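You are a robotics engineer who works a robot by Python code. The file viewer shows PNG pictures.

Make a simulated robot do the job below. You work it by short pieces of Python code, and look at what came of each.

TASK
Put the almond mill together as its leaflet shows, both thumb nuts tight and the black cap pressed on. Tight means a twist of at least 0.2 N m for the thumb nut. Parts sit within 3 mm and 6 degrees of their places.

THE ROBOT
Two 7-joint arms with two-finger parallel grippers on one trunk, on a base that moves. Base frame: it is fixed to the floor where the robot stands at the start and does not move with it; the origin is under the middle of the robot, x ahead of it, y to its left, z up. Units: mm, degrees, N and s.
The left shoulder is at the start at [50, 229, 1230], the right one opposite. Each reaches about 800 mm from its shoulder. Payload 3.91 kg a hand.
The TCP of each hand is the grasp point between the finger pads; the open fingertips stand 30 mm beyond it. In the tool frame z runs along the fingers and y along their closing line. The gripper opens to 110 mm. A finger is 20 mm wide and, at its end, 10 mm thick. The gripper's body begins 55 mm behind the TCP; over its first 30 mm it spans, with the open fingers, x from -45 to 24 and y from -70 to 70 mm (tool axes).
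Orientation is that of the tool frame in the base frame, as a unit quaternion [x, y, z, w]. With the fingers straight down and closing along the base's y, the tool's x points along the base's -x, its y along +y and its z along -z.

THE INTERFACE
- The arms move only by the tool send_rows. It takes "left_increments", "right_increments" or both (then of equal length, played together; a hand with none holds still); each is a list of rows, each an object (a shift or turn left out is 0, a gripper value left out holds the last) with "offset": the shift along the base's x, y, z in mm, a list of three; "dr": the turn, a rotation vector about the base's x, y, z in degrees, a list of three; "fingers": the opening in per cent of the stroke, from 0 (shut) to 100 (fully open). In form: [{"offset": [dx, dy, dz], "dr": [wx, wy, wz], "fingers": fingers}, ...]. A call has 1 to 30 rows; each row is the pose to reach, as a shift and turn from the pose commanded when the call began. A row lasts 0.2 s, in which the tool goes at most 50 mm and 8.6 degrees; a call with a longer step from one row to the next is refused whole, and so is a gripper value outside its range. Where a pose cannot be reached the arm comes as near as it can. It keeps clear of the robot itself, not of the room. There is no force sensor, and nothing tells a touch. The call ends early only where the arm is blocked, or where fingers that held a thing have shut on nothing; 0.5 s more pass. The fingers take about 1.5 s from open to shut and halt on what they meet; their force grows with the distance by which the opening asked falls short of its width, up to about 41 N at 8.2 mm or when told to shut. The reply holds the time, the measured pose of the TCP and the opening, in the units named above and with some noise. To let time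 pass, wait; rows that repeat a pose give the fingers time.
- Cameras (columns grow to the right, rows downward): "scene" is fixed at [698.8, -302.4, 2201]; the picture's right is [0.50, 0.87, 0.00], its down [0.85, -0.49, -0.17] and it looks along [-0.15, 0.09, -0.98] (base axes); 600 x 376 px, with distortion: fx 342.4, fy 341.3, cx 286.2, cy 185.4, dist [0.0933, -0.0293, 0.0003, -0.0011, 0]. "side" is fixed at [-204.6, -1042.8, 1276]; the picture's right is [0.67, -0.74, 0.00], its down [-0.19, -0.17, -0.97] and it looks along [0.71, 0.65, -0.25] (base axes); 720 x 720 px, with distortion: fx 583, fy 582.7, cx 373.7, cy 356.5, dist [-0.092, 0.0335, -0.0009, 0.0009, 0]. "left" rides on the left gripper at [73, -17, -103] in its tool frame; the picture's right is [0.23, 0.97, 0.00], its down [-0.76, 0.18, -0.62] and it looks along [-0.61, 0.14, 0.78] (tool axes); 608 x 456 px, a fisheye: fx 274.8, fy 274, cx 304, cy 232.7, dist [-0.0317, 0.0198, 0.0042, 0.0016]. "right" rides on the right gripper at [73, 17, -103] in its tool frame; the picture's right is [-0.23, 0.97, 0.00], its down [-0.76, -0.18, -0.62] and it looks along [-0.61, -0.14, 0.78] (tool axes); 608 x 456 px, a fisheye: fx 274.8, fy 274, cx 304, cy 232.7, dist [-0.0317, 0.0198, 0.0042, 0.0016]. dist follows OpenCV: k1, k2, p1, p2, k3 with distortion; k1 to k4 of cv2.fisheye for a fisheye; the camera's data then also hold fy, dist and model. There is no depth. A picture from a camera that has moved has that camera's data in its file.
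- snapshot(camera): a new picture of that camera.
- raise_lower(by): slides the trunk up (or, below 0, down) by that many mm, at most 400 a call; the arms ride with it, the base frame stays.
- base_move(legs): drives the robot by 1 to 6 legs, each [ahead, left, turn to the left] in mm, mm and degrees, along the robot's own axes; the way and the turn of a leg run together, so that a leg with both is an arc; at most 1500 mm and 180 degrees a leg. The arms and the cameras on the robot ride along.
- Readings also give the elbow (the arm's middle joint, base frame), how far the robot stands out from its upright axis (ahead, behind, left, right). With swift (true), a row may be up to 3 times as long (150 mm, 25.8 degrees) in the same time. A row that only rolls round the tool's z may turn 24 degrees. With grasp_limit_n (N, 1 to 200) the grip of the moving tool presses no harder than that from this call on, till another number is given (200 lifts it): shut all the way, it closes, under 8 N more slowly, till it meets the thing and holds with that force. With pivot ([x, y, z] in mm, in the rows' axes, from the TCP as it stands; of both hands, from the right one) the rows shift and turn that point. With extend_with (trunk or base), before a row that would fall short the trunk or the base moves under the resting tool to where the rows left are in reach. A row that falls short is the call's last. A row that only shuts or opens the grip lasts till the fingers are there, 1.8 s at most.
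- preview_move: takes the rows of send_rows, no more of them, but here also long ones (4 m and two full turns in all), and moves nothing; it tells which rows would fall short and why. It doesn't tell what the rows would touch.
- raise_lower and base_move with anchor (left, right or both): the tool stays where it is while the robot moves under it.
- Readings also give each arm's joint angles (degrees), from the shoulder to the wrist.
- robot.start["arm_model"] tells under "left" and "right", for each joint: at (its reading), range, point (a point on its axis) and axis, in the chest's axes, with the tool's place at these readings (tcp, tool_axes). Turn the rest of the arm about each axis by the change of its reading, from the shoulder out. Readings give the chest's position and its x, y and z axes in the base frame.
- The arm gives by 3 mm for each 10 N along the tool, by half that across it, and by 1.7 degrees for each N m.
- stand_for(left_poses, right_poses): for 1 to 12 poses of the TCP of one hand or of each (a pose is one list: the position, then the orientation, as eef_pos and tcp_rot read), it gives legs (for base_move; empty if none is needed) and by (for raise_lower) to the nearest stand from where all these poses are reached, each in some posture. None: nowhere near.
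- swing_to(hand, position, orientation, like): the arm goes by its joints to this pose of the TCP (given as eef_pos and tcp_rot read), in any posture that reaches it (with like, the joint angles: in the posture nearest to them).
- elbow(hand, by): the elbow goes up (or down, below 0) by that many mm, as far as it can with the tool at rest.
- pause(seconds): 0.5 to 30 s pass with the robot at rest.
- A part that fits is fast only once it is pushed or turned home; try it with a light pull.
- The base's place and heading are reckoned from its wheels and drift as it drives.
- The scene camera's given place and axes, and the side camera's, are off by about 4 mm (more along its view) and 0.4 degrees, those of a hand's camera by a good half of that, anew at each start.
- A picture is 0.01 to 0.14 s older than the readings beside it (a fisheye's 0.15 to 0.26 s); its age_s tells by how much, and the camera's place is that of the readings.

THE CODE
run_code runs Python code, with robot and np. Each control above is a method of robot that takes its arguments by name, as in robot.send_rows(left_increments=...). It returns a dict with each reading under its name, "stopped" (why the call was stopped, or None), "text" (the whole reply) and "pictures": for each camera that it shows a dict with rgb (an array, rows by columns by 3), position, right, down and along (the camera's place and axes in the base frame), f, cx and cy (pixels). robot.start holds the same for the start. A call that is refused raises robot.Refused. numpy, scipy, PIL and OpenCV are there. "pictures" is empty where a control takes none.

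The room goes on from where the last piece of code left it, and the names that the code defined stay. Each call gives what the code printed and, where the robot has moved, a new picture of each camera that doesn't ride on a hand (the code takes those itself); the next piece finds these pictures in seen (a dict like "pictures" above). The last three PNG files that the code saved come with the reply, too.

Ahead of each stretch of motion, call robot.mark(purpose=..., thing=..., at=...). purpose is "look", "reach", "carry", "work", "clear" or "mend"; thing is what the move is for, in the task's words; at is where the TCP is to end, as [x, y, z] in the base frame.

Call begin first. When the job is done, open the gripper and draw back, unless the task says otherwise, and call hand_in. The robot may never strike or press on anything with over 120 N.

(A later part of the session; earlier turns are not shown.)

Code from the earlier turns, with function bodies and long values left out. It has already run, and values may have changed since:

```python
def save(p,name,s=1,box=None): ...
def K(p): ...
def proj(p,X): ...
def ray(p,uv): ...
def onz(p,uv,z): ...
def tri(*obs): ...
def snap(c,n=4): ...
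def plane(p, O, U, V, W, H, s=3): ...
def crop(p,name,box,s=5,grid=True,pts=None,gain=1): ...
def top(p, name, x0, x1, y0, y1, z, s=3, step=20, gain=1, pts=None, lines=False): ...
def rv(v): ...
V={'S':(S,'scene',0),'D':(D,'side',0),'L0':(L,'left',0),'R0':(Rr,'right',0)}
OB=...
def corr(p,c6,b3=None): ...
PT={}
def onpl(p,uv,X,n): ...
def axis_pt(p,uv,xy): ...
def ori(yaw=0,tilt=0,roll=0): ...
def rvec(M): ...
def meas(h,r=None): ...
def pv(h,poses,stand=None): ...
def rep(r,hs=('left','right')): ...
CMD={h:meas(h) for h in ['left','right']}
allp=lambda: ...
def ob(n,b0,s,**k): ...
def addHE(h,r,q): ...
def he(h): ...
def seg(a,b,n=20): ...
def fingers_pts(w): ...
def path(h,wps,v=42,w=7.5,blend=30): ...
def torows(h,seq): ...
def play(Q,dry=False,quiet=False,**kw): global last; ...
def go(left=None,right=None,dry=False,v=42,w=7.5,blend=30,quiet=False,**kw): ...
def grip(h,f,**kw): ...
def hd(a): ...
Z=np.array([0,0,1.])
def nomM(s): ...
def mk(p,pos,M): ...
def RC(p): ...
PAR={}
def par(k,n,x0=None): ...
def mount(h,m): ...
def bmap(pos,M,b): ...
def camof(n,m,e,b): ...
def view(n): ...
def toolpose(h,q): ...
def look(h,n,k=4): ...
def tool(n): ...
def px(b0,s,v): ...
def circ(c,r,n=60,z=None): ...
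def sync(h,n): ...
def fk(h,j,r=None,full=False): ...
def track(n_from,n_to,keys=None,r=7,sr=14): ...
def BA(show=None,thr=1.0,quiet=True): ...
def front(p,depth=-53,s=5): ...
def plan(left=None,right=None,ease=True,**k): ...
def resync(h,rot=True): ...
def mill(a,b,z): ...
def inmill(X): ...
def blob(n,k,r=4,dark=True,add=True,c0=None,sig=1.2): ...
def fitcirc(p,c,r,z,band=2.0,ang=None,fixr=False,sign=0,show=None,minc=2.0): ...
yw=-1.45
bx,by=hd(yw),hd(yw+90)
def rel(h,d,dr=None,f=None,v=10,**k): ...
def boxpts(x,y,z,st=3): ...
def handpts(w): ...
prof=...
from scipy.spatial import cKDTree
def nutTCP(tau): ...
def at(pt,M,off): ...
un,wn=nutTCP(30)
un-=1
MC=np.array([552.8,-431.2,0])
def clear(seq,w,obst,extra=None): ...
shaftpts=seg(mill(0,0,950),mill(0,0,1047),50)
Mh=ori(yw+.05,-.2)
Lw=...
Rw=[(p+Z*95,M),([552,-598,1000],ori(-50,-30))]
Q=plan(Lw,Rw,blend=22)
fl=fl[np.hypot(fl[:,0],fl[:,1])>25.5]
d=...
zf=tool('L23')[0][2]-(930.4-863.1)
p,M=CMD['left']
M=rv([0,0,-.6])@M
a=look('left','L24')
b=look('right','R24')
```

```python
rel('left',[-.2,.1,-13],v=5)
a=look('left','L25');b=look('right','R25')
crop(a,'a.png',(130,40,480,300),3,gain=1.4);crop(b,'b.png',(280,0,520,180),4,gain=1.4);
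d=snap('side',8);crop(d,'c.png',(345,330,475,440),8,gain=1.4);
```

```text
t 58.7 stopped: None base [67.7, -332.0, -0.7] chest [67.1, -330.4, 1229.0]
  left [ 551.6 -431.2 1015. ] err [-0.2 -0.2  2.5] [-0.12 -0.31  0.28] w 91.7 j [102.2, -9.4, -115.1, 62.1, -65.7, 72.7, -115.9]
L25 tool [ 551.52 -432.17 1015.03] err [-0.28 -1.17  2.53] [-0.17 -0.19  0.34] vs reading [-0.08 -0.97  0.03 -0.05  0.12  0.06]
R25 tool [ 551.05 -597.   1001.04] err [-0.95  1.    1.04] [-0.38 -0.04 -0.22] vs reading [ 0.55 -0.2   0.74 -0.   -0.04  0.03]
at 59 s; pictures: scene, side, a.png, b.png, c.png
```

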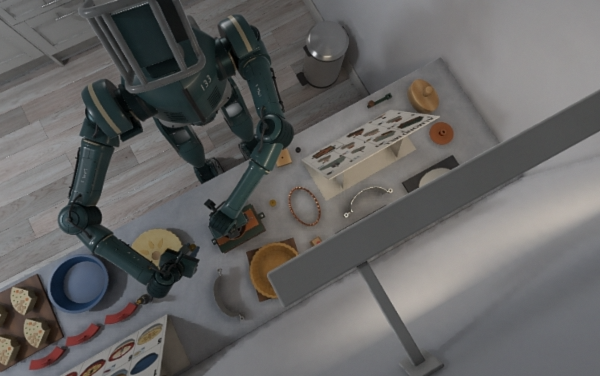

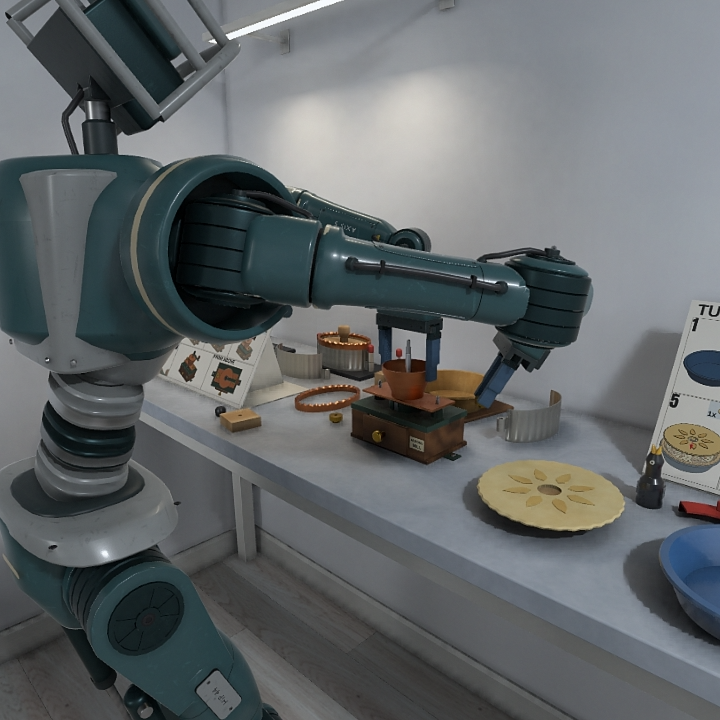

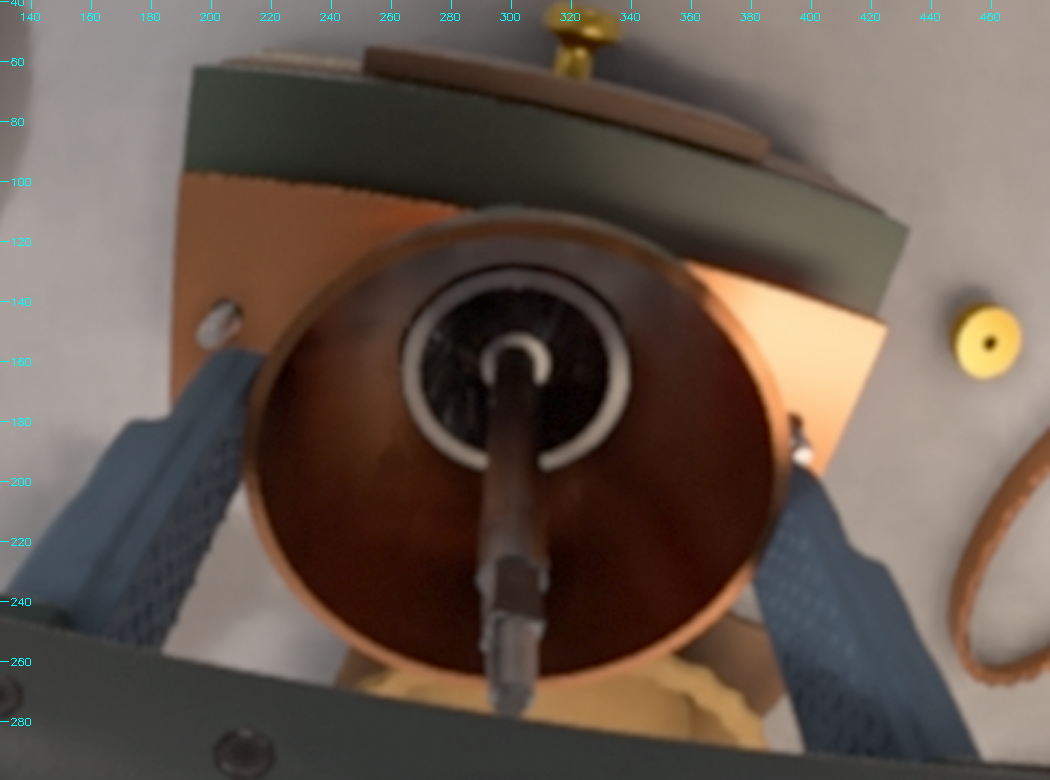

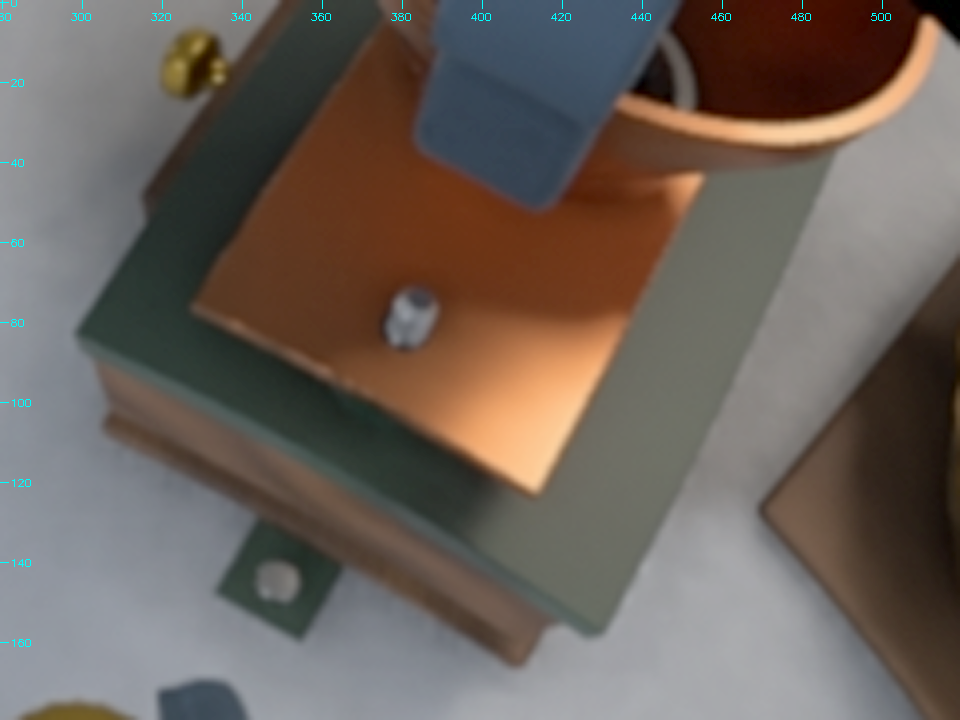

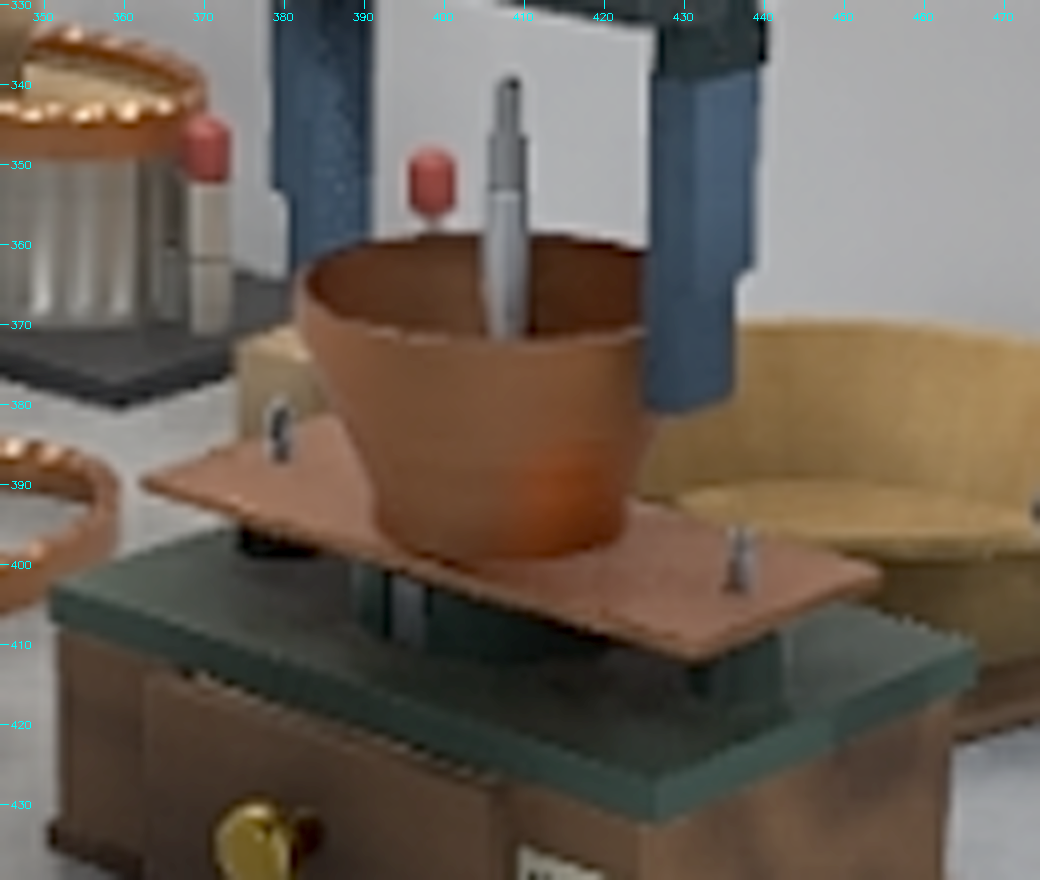

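```python
b=view('R25');tp,tM=tool('R25');zt=tp[2]-(894-873.2)
c,_=fitcirc(b,tp-un*hd(-50),12.7,zt,band=1.5,ang=[(-110,10),(70,190)]);nutT={'right':tM.T@(c-tp)};print(nutT)
fitcirc(b,c,3.1,zt,band=1)
robot.mark(purpose='clear',thing='hopper',at=mill(0,0,1095).tolist())
grip('left',100)
p,M=CMD['left']
n2G=np.r_[PT['n2'][:2],860.3+2.3+wn]+un*hd(125)
Lw=[(p+Z*85,M,100),([545,-320,1090],ori(45,-12),36),(n2G+Z*55,ori(125,-30),36)]
sR=np.array([550.9,-496.6,0]);sL=np.array([554.5,-365.2,0])
Mn=ori(-46,-30);resync('right',False)
Rw=[(at(sR+Z*981+[0,-25,0],Mn,nutT['right']),Mn),(at(sR+Z*977.5,Mn,nutT['right']),Mn)]
Q=plan(Lw,None,blend=20);n=len(Q['left']);qr=plan(None,Rw,v=16)['right'];Q['right']=[CMD['right']+(None,)]*(n-len(qr))+qr
hop=np.vstack([circ(MC,r,90,z+1) for r,z in prof[::2]])
print(n,len(qr));print(clear(Q['left'],110,hop)[:24],clear(Q['left'],60,hop)[9:30],clear(qr,24,hop))
play(Q,dry=True)
```

```text
circle [ 544.41 -588.96] r 12.88 z 980.2 n 60 / 60 mad 0.10
{'right': array([-1.24659041,  0.12097087, 23.22978206])}
circle [ 544.89 -588.55] r 2.98 z 980.2 n 71 / 90 mad 0.13
t 59.5 stopped: None base [67.7, -332.0, -0.7] chest [67.5, -330.4, 1228.9]
  left [ 553.  -430.8 1011.7] err [ 1.2  0.2 -0.8] [-0.12 -0.31  0.28] w 109.5 j [101.9, -9.3, -115.3, 62.2, -65.9, 72.5, -115.9]
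23 9
[ 9 17 29 42 48 47 47 42 37 32 28 24 21 18 17 17 17 18 20 23 27 32 37 43] [17 17 17 17 17 17 18 21 24 29 33 38 44 49 55 61 63 62 61 60 58] [81 76 72 67 62 57 52 47 41 35 31 26 22 18 15 11  8  6  3  3  2  2  2  2  1]
23 rows: every row is in reach
at 60 s; pictures: scene, side
```

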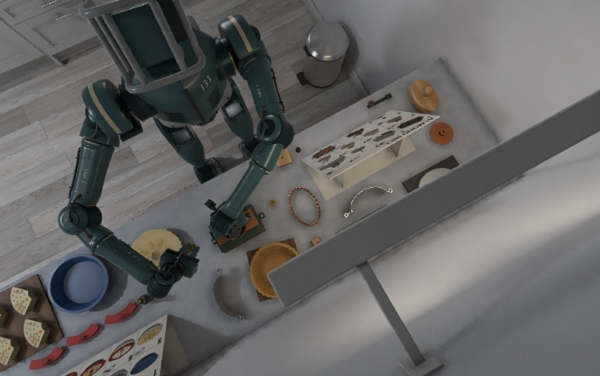

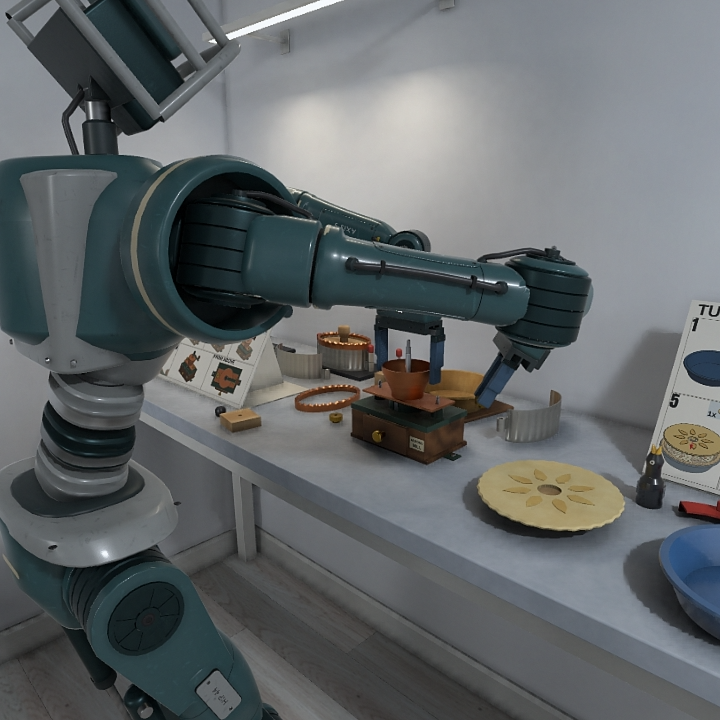

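```python
prof=np.vstack([seg([28.5,947],[28.5,961],10),seg([28.5,961],[46,996],40),seg([46,996],[46,1001.5],6),seg([46,1001.5],[5,1001.5],30),seg([5,1001],[5,1048],30)]);kd=cKDTree(prof)
def clr(p,M,w):
    X=p+handpts(w)@M.T;return round(float(kd.query(np.c_[np.linalg.norm(X[:,:2]-MC[:2],axis=1),X[:,2]])[0].min()),1)
for zt,w in ((977.5,24),(965,24),(962,24),(962,33),(960,33)):
    print(zt,w,[(s,clr(at(sR+Z*zt,ori(-91.5+s,-30),nutT['right']),ori(-91.5+s,-30),w)) for s in (20,30,35,40,45,50,55)])
Mn=ori(-62,-30)
Rw=[(at(sR+Z*981+[0,-25,0],Mn,nutT['right']),Mn),(at(sR+Z*977.5,Mn,nutT['right']),Mn)]
qr=plan(None,Rw,v=16)['right'];Q['right']=[CMD['right']+(None,)]*(n-len(qr))+qr
robot.mark(purpose='carry',thing='first thumb nut',at=at(sR+Z*963,Mn,nutT['right']).tolist())
play(Q)
a=look('left','L26');b=look('right','R26')
crop(a,'a.png',(0,0,608,330),2,pts=allp(),gain=1.3);crop(b,'b.png',(170,50,450,300),4,pts=allp(),gain=1.4);
V['D26']=(snap('side',8),'side',0);crop(view('D26'),'c.png',(365,330,495,440),8,gain=1.4);
```

```text
977.5 24 [(20, 10.4), (30, 6.9), (35, 5.3), (40, 2.9), (45, 0.6), (50, 0.2), (55, 0.4)]
965 24 [(20, 16.0), (30, 12.1), (35, 9.9), (40, 7.8), (45, 5.7), (50, 3.8), (55, 1.9)]
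962 24 [(20, 17.4), (30, 13.5), (35, 11.3), (40, 9.1), (45, 7.1), (50, 5.1), (55, 3.2)]
962 33 [(20, 17.4), (30, 13.2), (35, 10.8), (40, 8.2), (45, 5.8), (50, 3.4), (55, 1.2)]
960 33 [(20, 18.3), (30, 14.1), (35, 11.7), (40, 9.1), (45, 6.6), (50, 4.3), (55, 2.1)]
t 64.4 stopped: None base [67.7, -332.0, -0.7] chest [67.5, -330.3, 1228.9]
  left [ 529.  -261.7  946.9] err [-0.6 -2.3 -1.7] [-0.08  0.28  0.1 ] w 39.8 j [102.9, 33.6, -128.8, 110.0, -108.5, 29.5, 32.6]
  right [ 557.7 -507.4  999.6] err [ 2.  -1.4  1.4] [-0.41 -0.06  0.31] w 24.1 j [75.7, 41.4, -79.3, 79.9, -71.3, 85.2, -82.8]
L26 tool [ 530.   -260.16  947.81] err [ 0.43 -0.72 -0.77] [-0.17  0.29  0.15] vs reading [ 1.    1.54  0.91 -0.1   0.01  0.04]
R26 tool [ 556.4  -506.19  999.  ] err [ 0.66 -0.24  0.76] [-0.33 -0.08  0.2 ] vs reading [-1.3   1.21 -0.6   0.08 -0.02 -0.11]
at 64 s; pictures: scene, side, a.png, b.png, c.png
```

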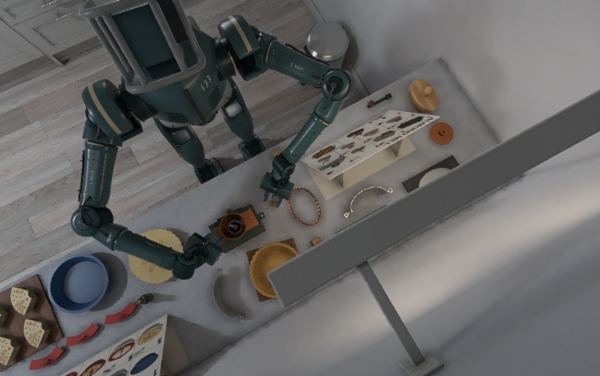

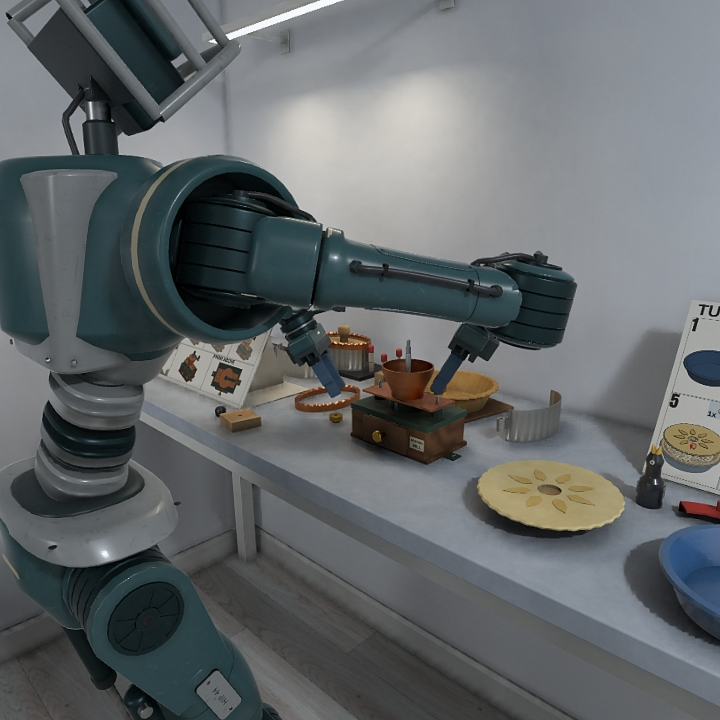

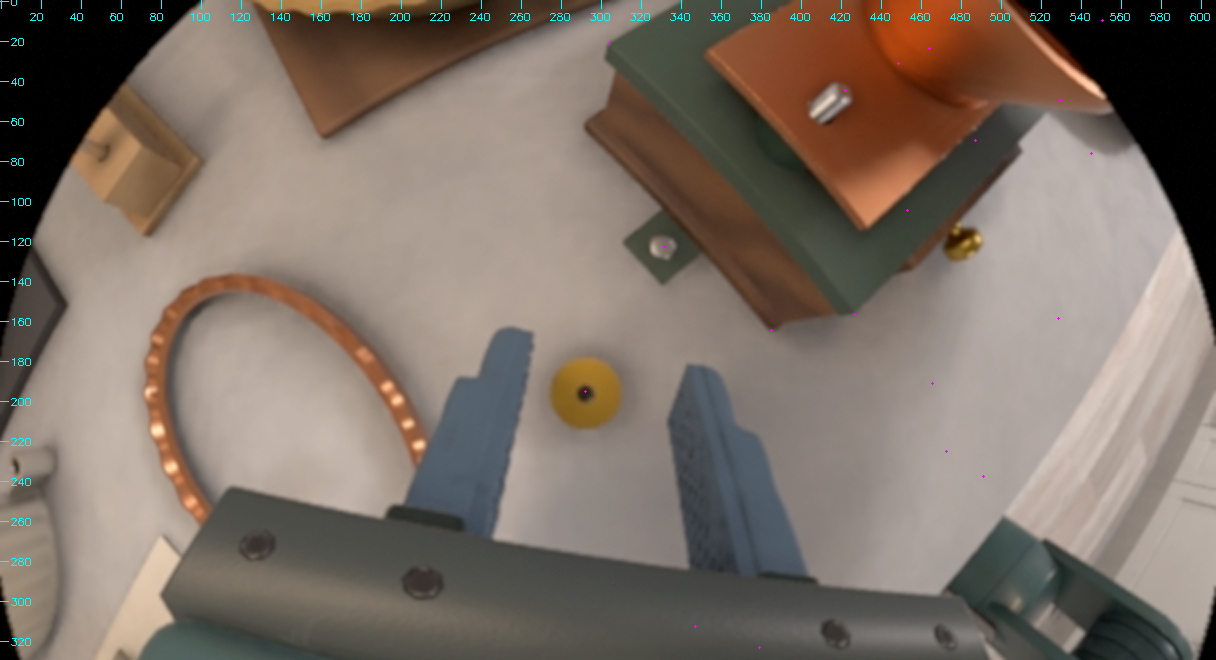

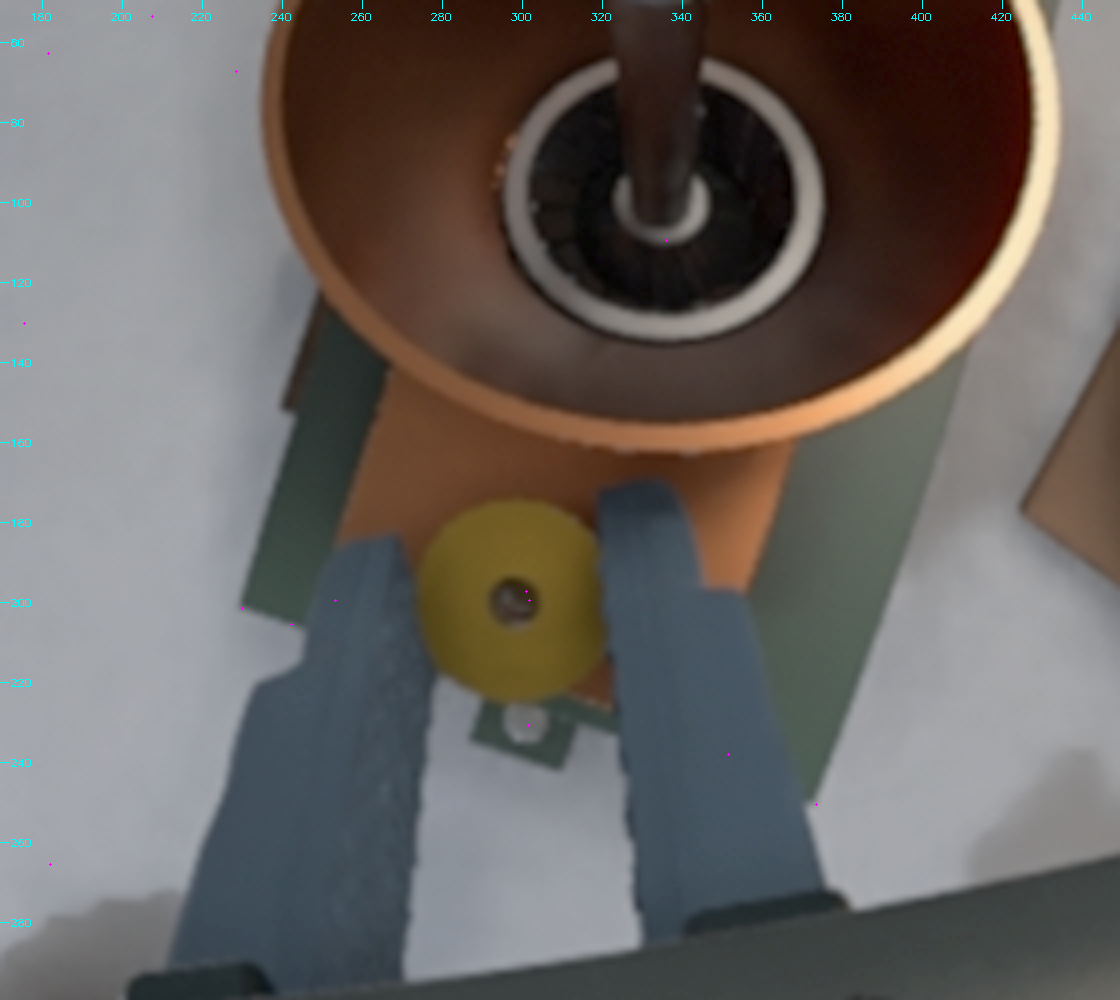

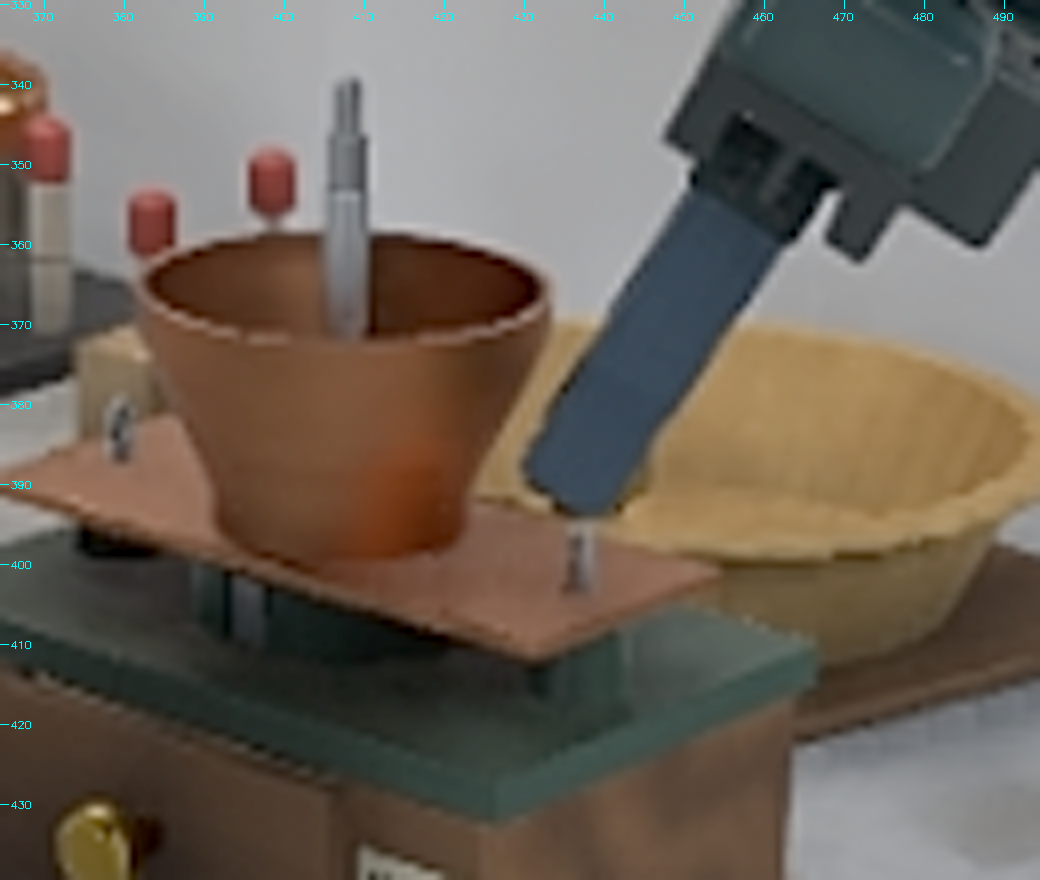

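```python
for k in ['xR','xFR','xBR','xFL']:
    PT.pop(k,None)
    for n_ in OB: OB[n_].pop(k,None)
def allp(ks=('FL','FR','BL','BR','bFL','bFR','scL','scR','sL','sR','wFL','wFR','wBL','wBR')): return np.array([PT[k] for k in ks])
ob('R26',(170,50),4,FR=(240,604),BR=(811,803),scR=(524,722))
ob('L26',(0,0),2,scL=(662,247),n2=(585.5,393.3),BL=(607.5,46),FL=(855.5,311.5),bFL=(772,330),sL=(843,90))
BA(['sR','sL','n2'])
print(PAR['eR26'].round(2),PAR['eL26'].round(2))
b=view('R26');tp,tM=tool('R26');X=tp+tM@nutT['right'];print(X)
fitcirc(b,X,12.8,X[2],band=1.5,ang=[(-120,0),(60,180)]);fitcirc(b,X,3.2,X[2],band=1)
fitcirc(b,MC,7.1,950,band=1,ang=[(-200,20)]);fitcirc(b,MC,24.8,951.5,band=1.2);fitcirc(b,MC,46,1001.3,band=1.5,ang=[(-170,20)])
c2,_=fitcirc(view('L26'),PT['n2'],12.8,873.2)
top(b,'a.png',540,562,-508,-486,960,36,2,1.6,lines=True);
```

```text
cost 286.2
D rms 0.29 {'wFR': [-1.2, 0.5]}
L0 rms 0.56 {'FL': [-2.4, 1.4], 'sR': [-1.5, 0.5]}
L26 rms 0.54 {'FL': [-0.6, 1.5]}
b0 [-0.96 -3.38 -0.46] [0.68 0.61 0.08]
fg [-0.76  0.78 -0.97] [0.11 0.16 0.57]
mleft [-1.98  1.24  2.57 -0.25 -0.04  0.18] [0.36 0.27 0.65 0.07 0.09 0.07]
mright [-2.82  2.44  7.06 -0.17 -0.07 -0.05] [0.34 0.24 0.62 0.07 0.1  0.06]
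mscene [ 0.3   0.99 -1.99 -0.19  0.19 -0.19] [3.5  3.51 2.91 0.15 0.15 0.15]
mside [-1.69  2.99  1.95 -0.09 -0.03 -0.11] [2.24 2.45 1.5  0.14 0.12 0.1 ]
sR [ 550.7 -496.7  959.9] [0.3 0.3 0.6]
sL [ 554.5 -365.2  960.1] [0.3 0.3 0.6]
n2 [ 534.9 -267.8  873.4] [0.3 0.3 0.6]
[-0.44  0.68 -0.24  0.04 -0.   -0.01] [ 0.9   0.89  0.4  -0.04 -0.08 -0.07]
[ 552.39942518 -497.52440289  978.54980451]
circle [ 552.34 -497.34] r 13.09 z 978.5 n 57 / 60 mad 0.10
circle [ 552.24 -497.36] r 3.18 z 978.5 n 90 / 90 mad 0.09
circle [ 552.53 -432.11] r 7.25 z 950 n 55 / 55 mad 0.00
circle [ 552.47 -430.56] r 24.57 z 951.5 n 83 / 90 mad 0.01
circle [ 552.25 -431.  ] r 46.24 z 1001.3 n 48 / 48 mad 0.01
circle [ 534.72 -267.75] r 12.82 z 873.2 n 90 / 90 mad 0.10
at 64 s; pictures: a.png
```

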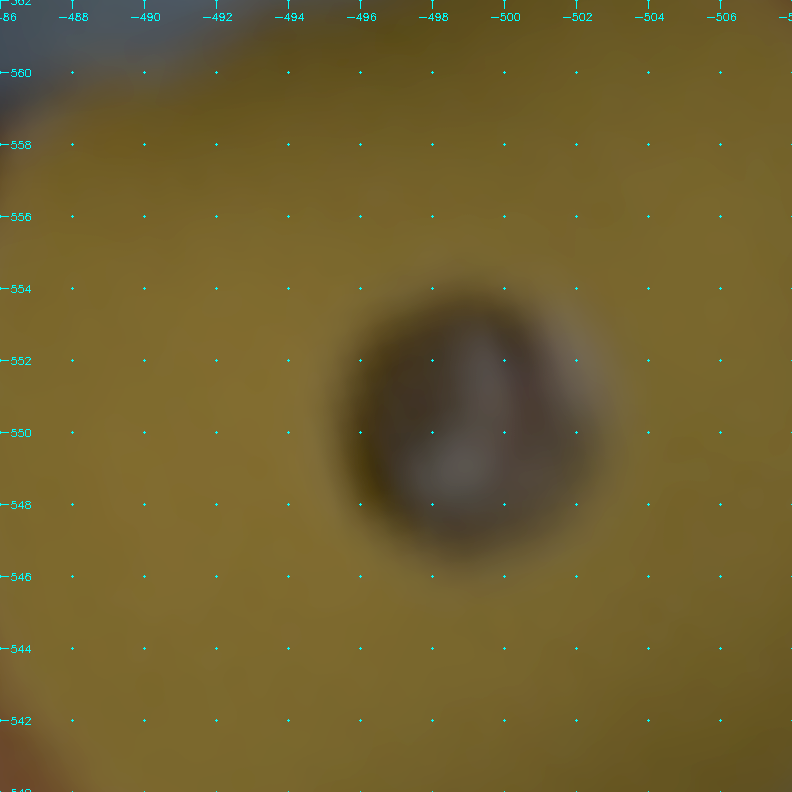

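```python
sR=np.array([550.8,-496.6,0])
p,M=CMD['right'];M=rv([.35,0,0])@M
resync('left',False)
n2G=np.r_[c2[:2],860.3+2.6+wn]+(un+.5)*hd(125)-PAR['eL26'][:3]
go(left=[(n2G,ori(125,-30),None,16)],right=[(p+[-1.5,.7,-2],M),(p+[-1.5,.7,-10.5],M)],v=3,blend=0)
b=look('right','R27');crop(b,'a.png',(220,130,400,280),5,pts=allp(),gain=1.4);
d=snap('side',8);crop(d,'b.png',(405,360,475,420),12,gain=1.4);
```

```text
t 66.0 stopped: None base [67.7, -332.0, -0.7] chest [67.5, -330.4, 1229.2]
  left [ 527.2 -258.6  895.3] err [-0.7  1.6  1.8] [-0.06  0.24 -0.05] w 39.8 j [91.8, 34.0, -125.3, 105.4, -117.9, 29.5, 34.1]
  right [ 557.4 -506.1  989. ] err [ 3.2 -0.8  1.3] [-0.38  0.04 -0.04] w 24.1 j [74.4, 41.4, -79.5, 79.8, -71.6, 84.0, -83.4]
R27 tool [ 556.37 -507.34  988.08] err [ 2.13 -2.08  0.34] [-0.32  0.04  0.14] vs reading [-1.03 -1.24 -0.92  0.06  0.    0.17]
at 66 s; pictures: scene, side, a.png, b.png
```

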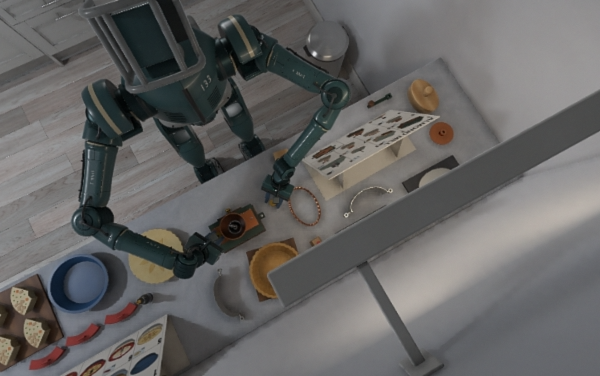

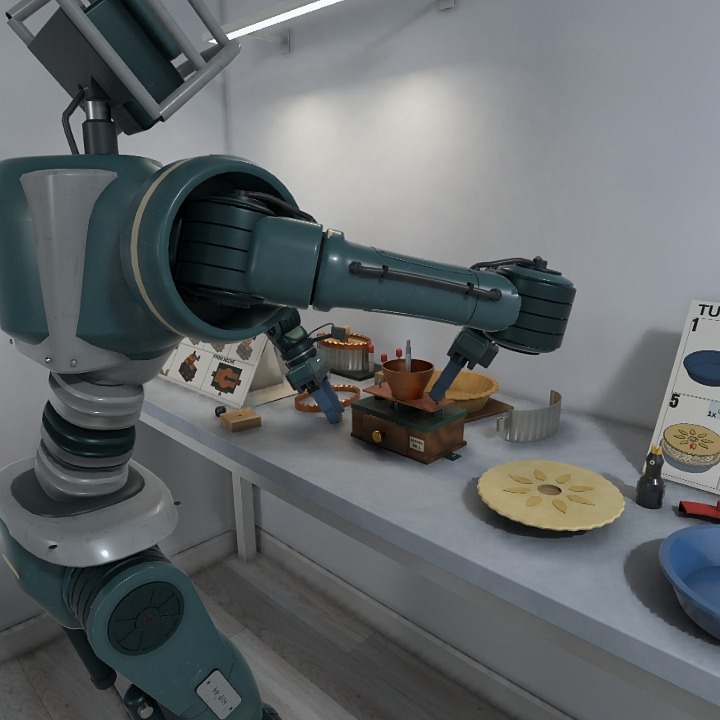

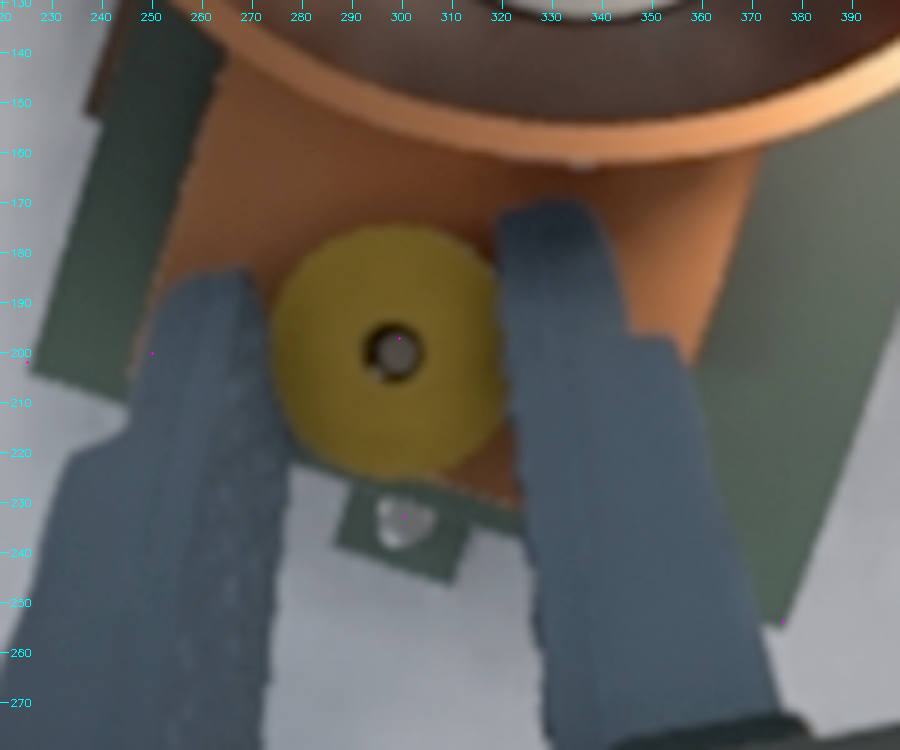

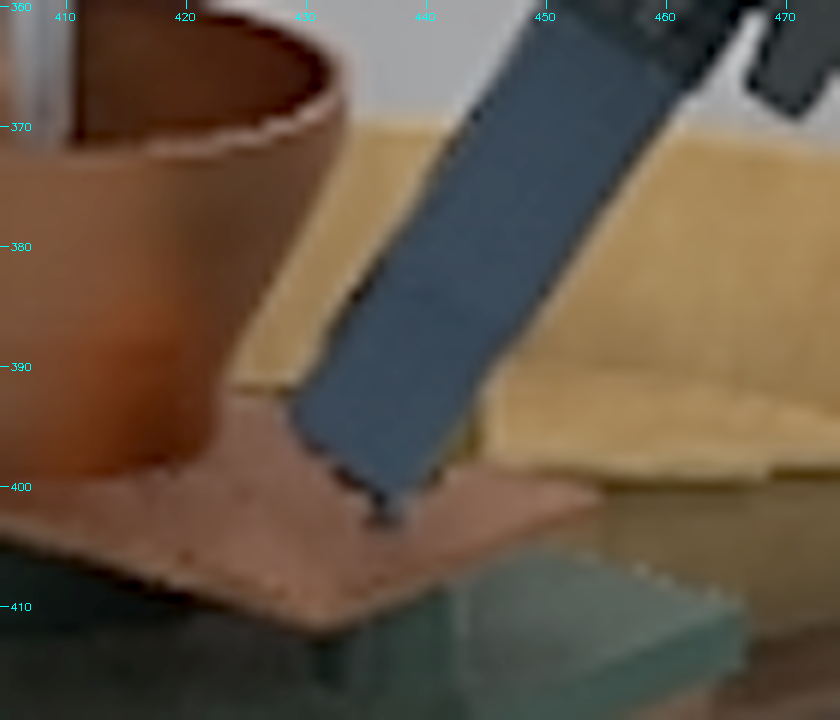

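```python
p,M=CMD['right']
Q=plan(None,[(p+[0,0,-5.5],M)],v=2.2);Q['left']=[CMD['left']+(0,)]*len(Q['right'])
play(Q,grasp_limit_n=24)
b=look('right','R28');crop(b,'a.png',(220,130,400,280),5,pts=allp(),gain=1.4);
a=look('left','L28');crop(a,'b.png',(220,130,400,280),5,pts=allp(),gain=1.4);
```

```text
t 68.0 stopped: None base [67.7, -332.0, -0.7] chest [67.0, -330.3, 1229.2]
  right [ 555.7 -507.6  985.7] err [ 1.5 -2.3  3.5] [-0.38  0.04 -0.04] w 24.1 j [74.1, 41.3, -79.5, 79.5, -71.7, 83.8, -83.7]
  left [ 526.8 -258.6  895.3] err [-1.1  1.6  1.8] [-0.06  0.24 -0.05] w 24.8 j [91.7, 33.9, -125.3, 105.3, -117.9, 29.5, 34.1]
R28 tool [ 555.73 -506.87  985.9 ] err [ 1.5  -1.61  3.66] [-0.33  0.14  0.09] vs reading [0.03 0.73 0.2  0.05 0.1  0.12]
L28 tool [ 527.75 -259.81  895.28] err [-0.14  0.36  1.8 ] [-0.24  0.34  0.14] vs reading [ 0.95 -1.21 -0.02 -0.17  0.11  0.19]
at 68 s; pictures: scene, side, a.png, b.png
```

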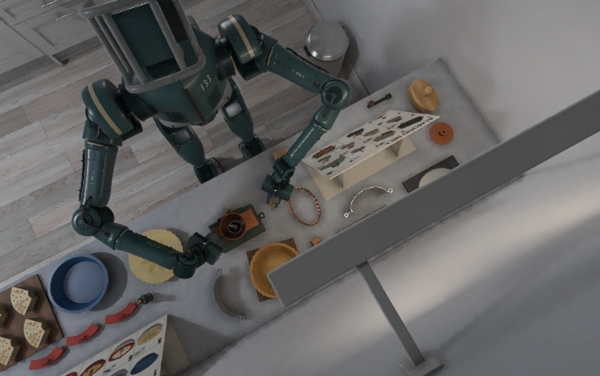

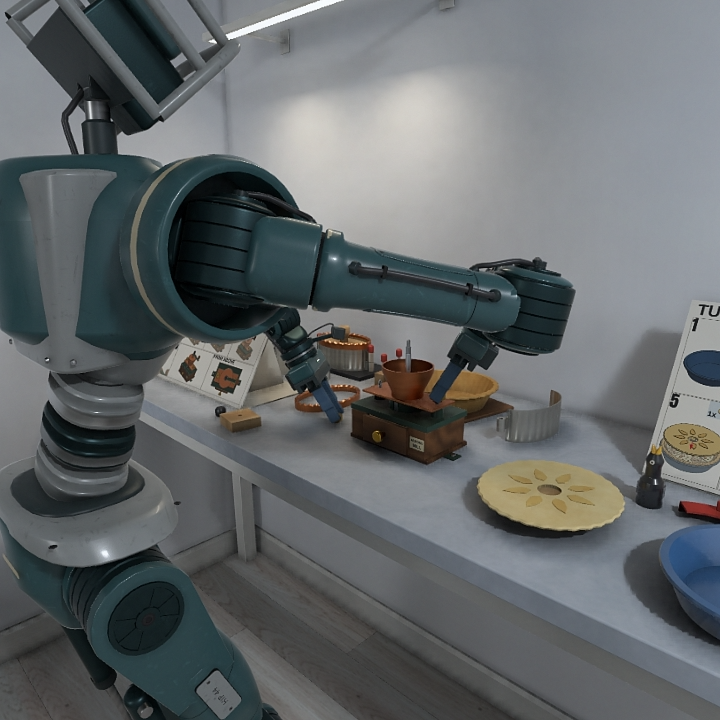

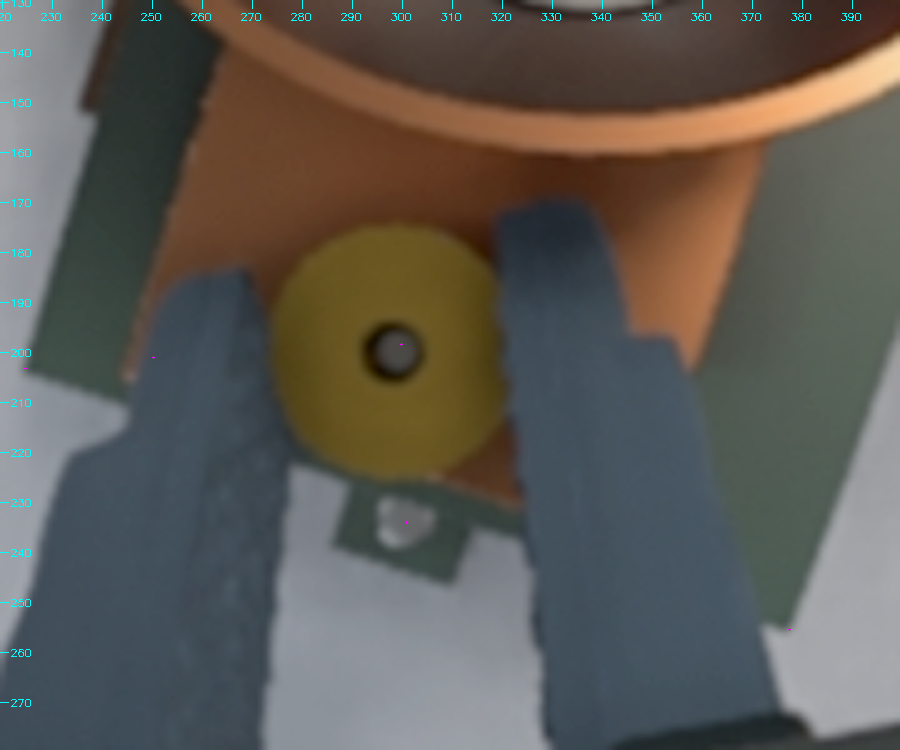

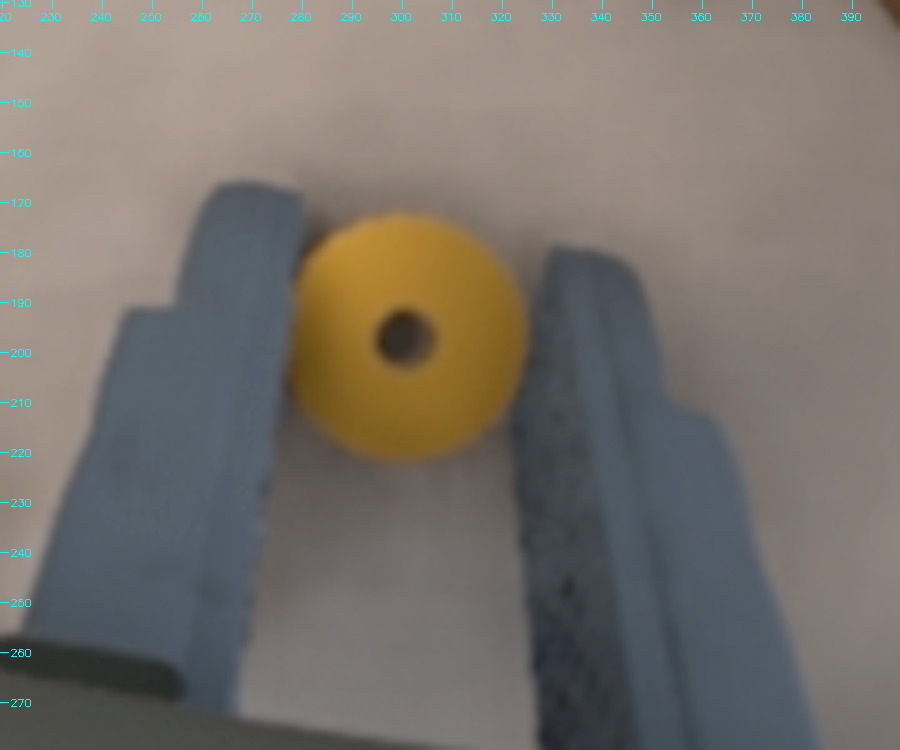

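```python
def arcq(h,dpsi,dz=0,f=None,w=8.2,n=None,dxy=(0,0)):
    p,M=CMD[h];c=p+M@nutT[h]
    k=max(0,int(np.ceil(abs(dpsi)/w-1.3))) if n is None else n-3
    wt=np.r_[.6,np.ones(k),.6,.1];u=np.cumsum(wt)/wt.sum()
    return [(c+np.r_[dxy,dz]*t+rv([0,0,dpsi*t])@(p-c),rv([0,0,dpsi*t])@M,f) for t in u]
def psi(h): M=CMD[h][1];return np.degrees(np.arctan2(M[1,1],M[0,1]))-90
def nutrep(h):
    p,M=meas(h);print('   nut at',(p+M@nutT[h]).round(1),'psi %.1f'%psi(h))
robot.mark(purpose='work',thing='first thumb nut',at=at(sR+Z*961,ori(-135,-30),nutT['right']).tolist())
nutrep('right')
play({'right':arcq('right',-72,0)});nutrep('right')
b=look('right','R29');crop(b,'a.png',(170,90,420,290),4,pts=allp(),gain=1.4);
d=snap('side',8);crop(d,'b.png',(395,360,475,420),12,gain=1.4);
```

```text
nut at [ 550.9 -498.3  965. ] psi -62.0
t 70.5 stopped: None base [67.7, -332.0, -0.7] chest [65.5, -330.2, 1231.5]
  right [ 542.3 -505.9  985.1] err [ 0.4 -2.6  2.9] [-0.09  0.   -0.1 ] w 24.1 j [71.8, 56.0, -83.1, 112.6, -108.6, 56.7, 11.7]
   nut at [ 549.8 -498.4  964.4] psi -134.0
R29 tool [ 542.93 -503.94  985.99] err [ 1.05 -0.63  3.75] [-0.09  0.07 -0.13] vs reading [ 0.63  1.96  0.89  0.    0.06 -0.03]
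at 70 s; pictures: scene, side, a.png, b.png
```

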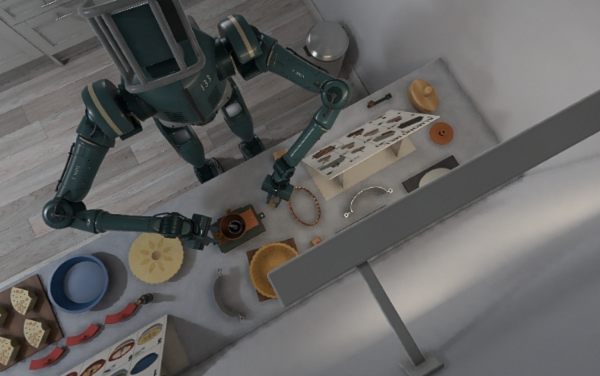

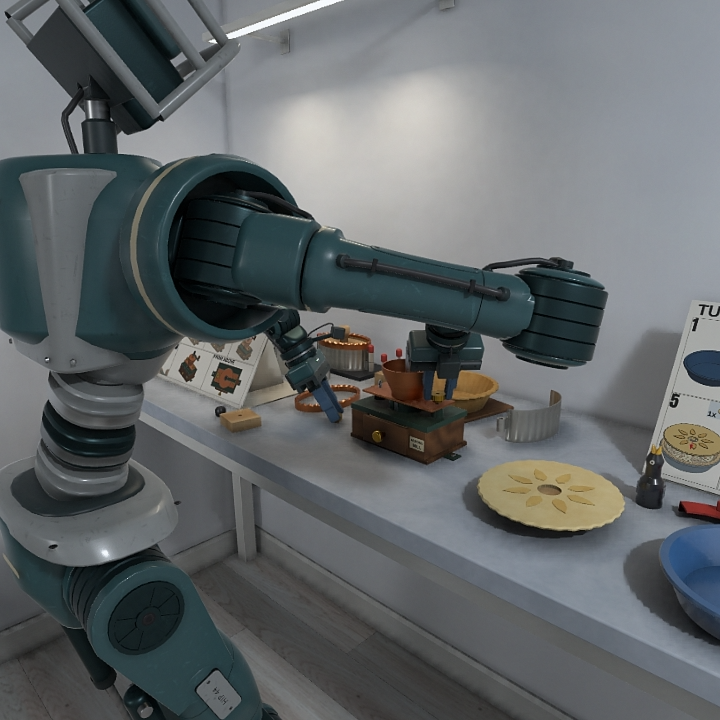

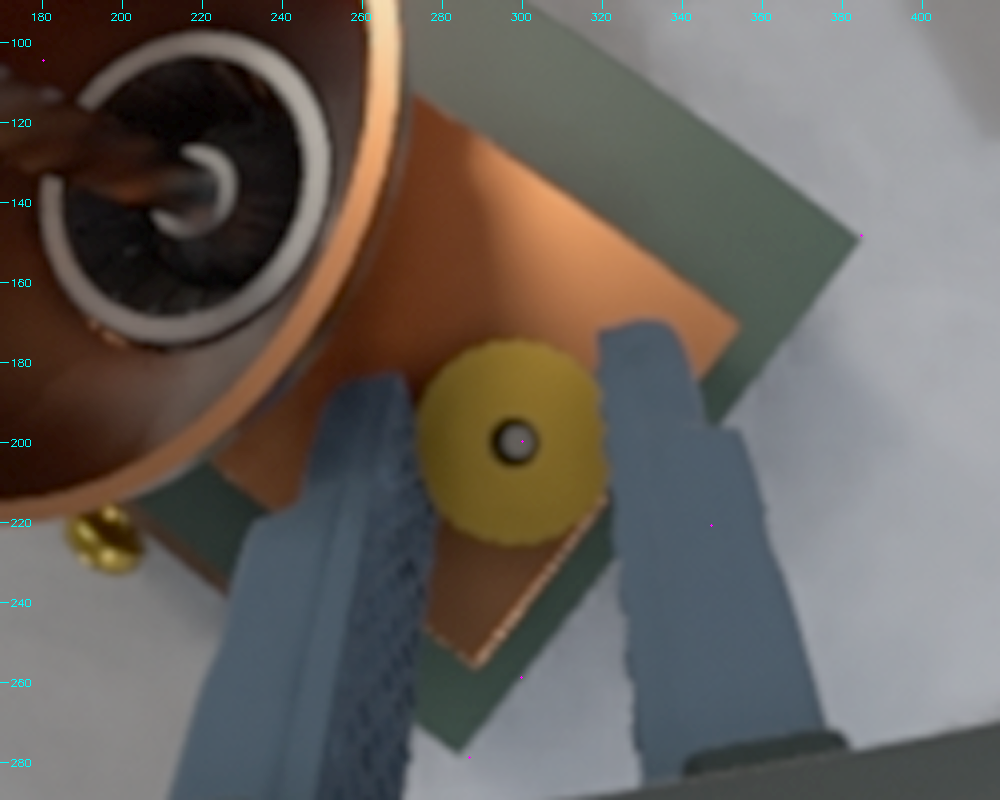

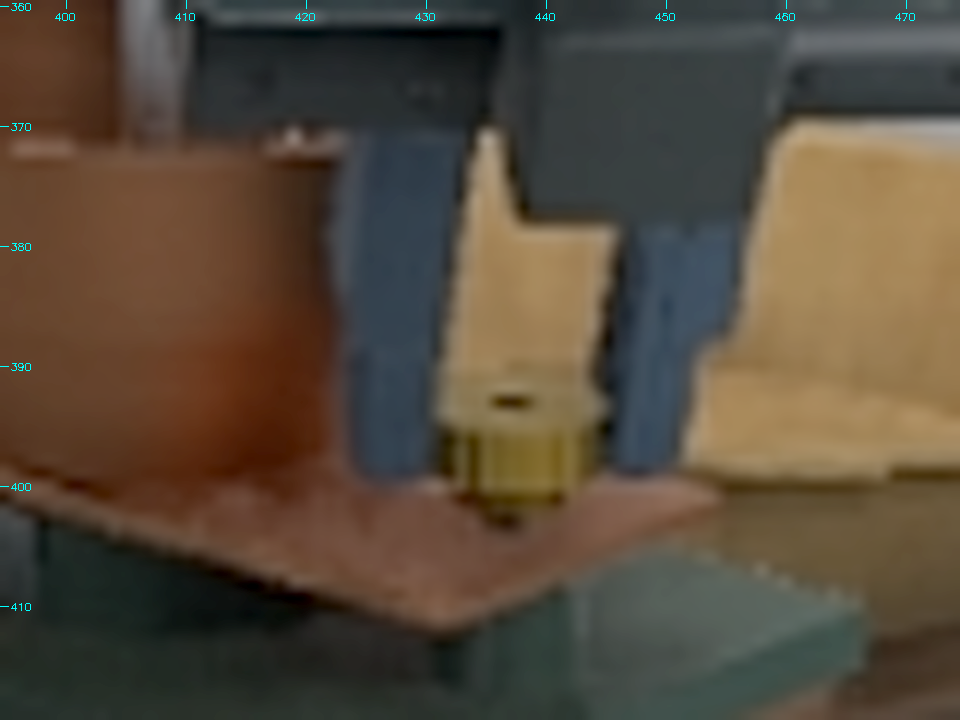

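```python
a=view('L28');tp,tM=tool('L28')
c,_=fitcirc(a,tp-un*hd(125),12.8,873.3,band=1.5,ang=[(65,185),(245,365)]);c_,_=fitcirc(a,c,3.2,873.3,band=1);nutT['left']=tM.T@((c+c_)/2-tp);print(nutT)
grip('right',30);nutrep('right')
p,M=CMD['left'];Ml=ori(117,-30)
Lw=[(p+Z*100,M),(at(sL+Z*981+[-4,25,0],Ml,nutT['left']),Ml),(at(sL+Z*976.5,Ml,nutT['left']),Ml,None,16)]
Q=plan(Lw,None,v=24);Q['right']=arcq('right',86,0,30,n=max(13,len(Q['left'])));Q['left']+=[Q['left'][-1]]*(len(Q['right'])-len(Q['left']))
print([clr(p,M,25) for p,M,_ in Q['left']],[(p+M@nutT['left']).round().tolist() for p,M,_ in Q['left']])
if play(Q,dry=True):
    robot.mark(purpose='carry',thing='second thumb nut',at=at(sL+Z*964,Ml,nutT['left']).tolist())
    play(Q);nutrep('right');nutrep('left')
    b=look('right','R30');crop(b,'a.png',(170,90,420,290),4,pts=allp(),gain=1.4);
    a=look('left','L30');crop(a,'b.png',(170,50,450,300),4,pts=allp(),gain=1.4);
```

```text
circle [ 533.27 -267.65] r 13.08 z 873.3 n 60 / 60 mad 0.10
circle [ 533.17 -267.7 ] r 3.10 z 873.3 n 90 / 90 mad 0.10
{'right': array([-1.24659041,  0.12097087, 23.22978206]), 'left': array([-2.6959158 , -0.10732328, 23.82411415])}
t 71.0 stopped: None base [67.7, -331.9, -0.7] chest [66.8, -330.6, 1231.4]
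  right [ 543.3 -504.2  981.2] err [ 1.4 -0.9 -1. ] [ 0.09  0.59 -0.22] w 33.5 j [71.4, 55.8, -83.3, 112.1, -108.3, 56.3, 11.5]
   nut at [ 550.6 -496.7  960.5] psi -134.0
[78.6, 88.6, 103.0, 103.7, 90.1, 71.7, 48.7, 28.6, 15.6, 8.9, 7.2, 6.9, 6.9] [[533.0, -268.0, 883.0], [533.0, -268.0, 906.0], [533.0, -268.0, 929.0], [534.0, -269.0, 952.0], [536.0, -277.0, 967.0], [540.0, -294.0, 975.0], [545.0, -318.0, 978.0], [550.0, -340.0, 980.0], [553.0, -355.0, 978.0], [554.0, -363.0, 977.0], [554.0, -365.0, 977.0], [554.0, -365.0, 976.0], [554.0, -365.0, 976.0]]
13 rows: every row is in reach
t 73.9 stopped: None base [67.7, -332.0, -0.7] chest [66.1, -329.7, 1229.2]
  left [ 551.6 -355.7  998.8] err [1.5 1.  0.3] [-0.1   0.04  0.08] w 24.8 j [102.1, 21.1, -117.2, 98.7, -90.6, 36.9, 16.9]
  right [ 556.2 -504.8  982.5] err [-0.2 -1.   0.3] [-0.22 -0.09  0.1 ] w 33.5 j [75.6, 36.4, -81.1, 72.9, -71.2, 90.7, -97.6]
   nut at [ 549.2 -496.9  961.8] psi -48.0
   nut at [ 556.  -364.2  976.8] psi -243.0
R30 tool [ 556.77 -504.41  982.24] err [ 0.38 -0.6  -0.  ] [-0.19  0.03  0.08] vs reading [ 0.57  0.39 -0.26  0.04  0.12 -0.03]
L30 tool [ 551.2  -356.42  998.56] err [1.14 0.3  0.08] [-0.18  0.04  0.03] vs reading [-0.4  -0.72 -0.24 -0.08  0.01 -0.04]
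at 74 s; pictures: scene, side, a.png, b.png
```

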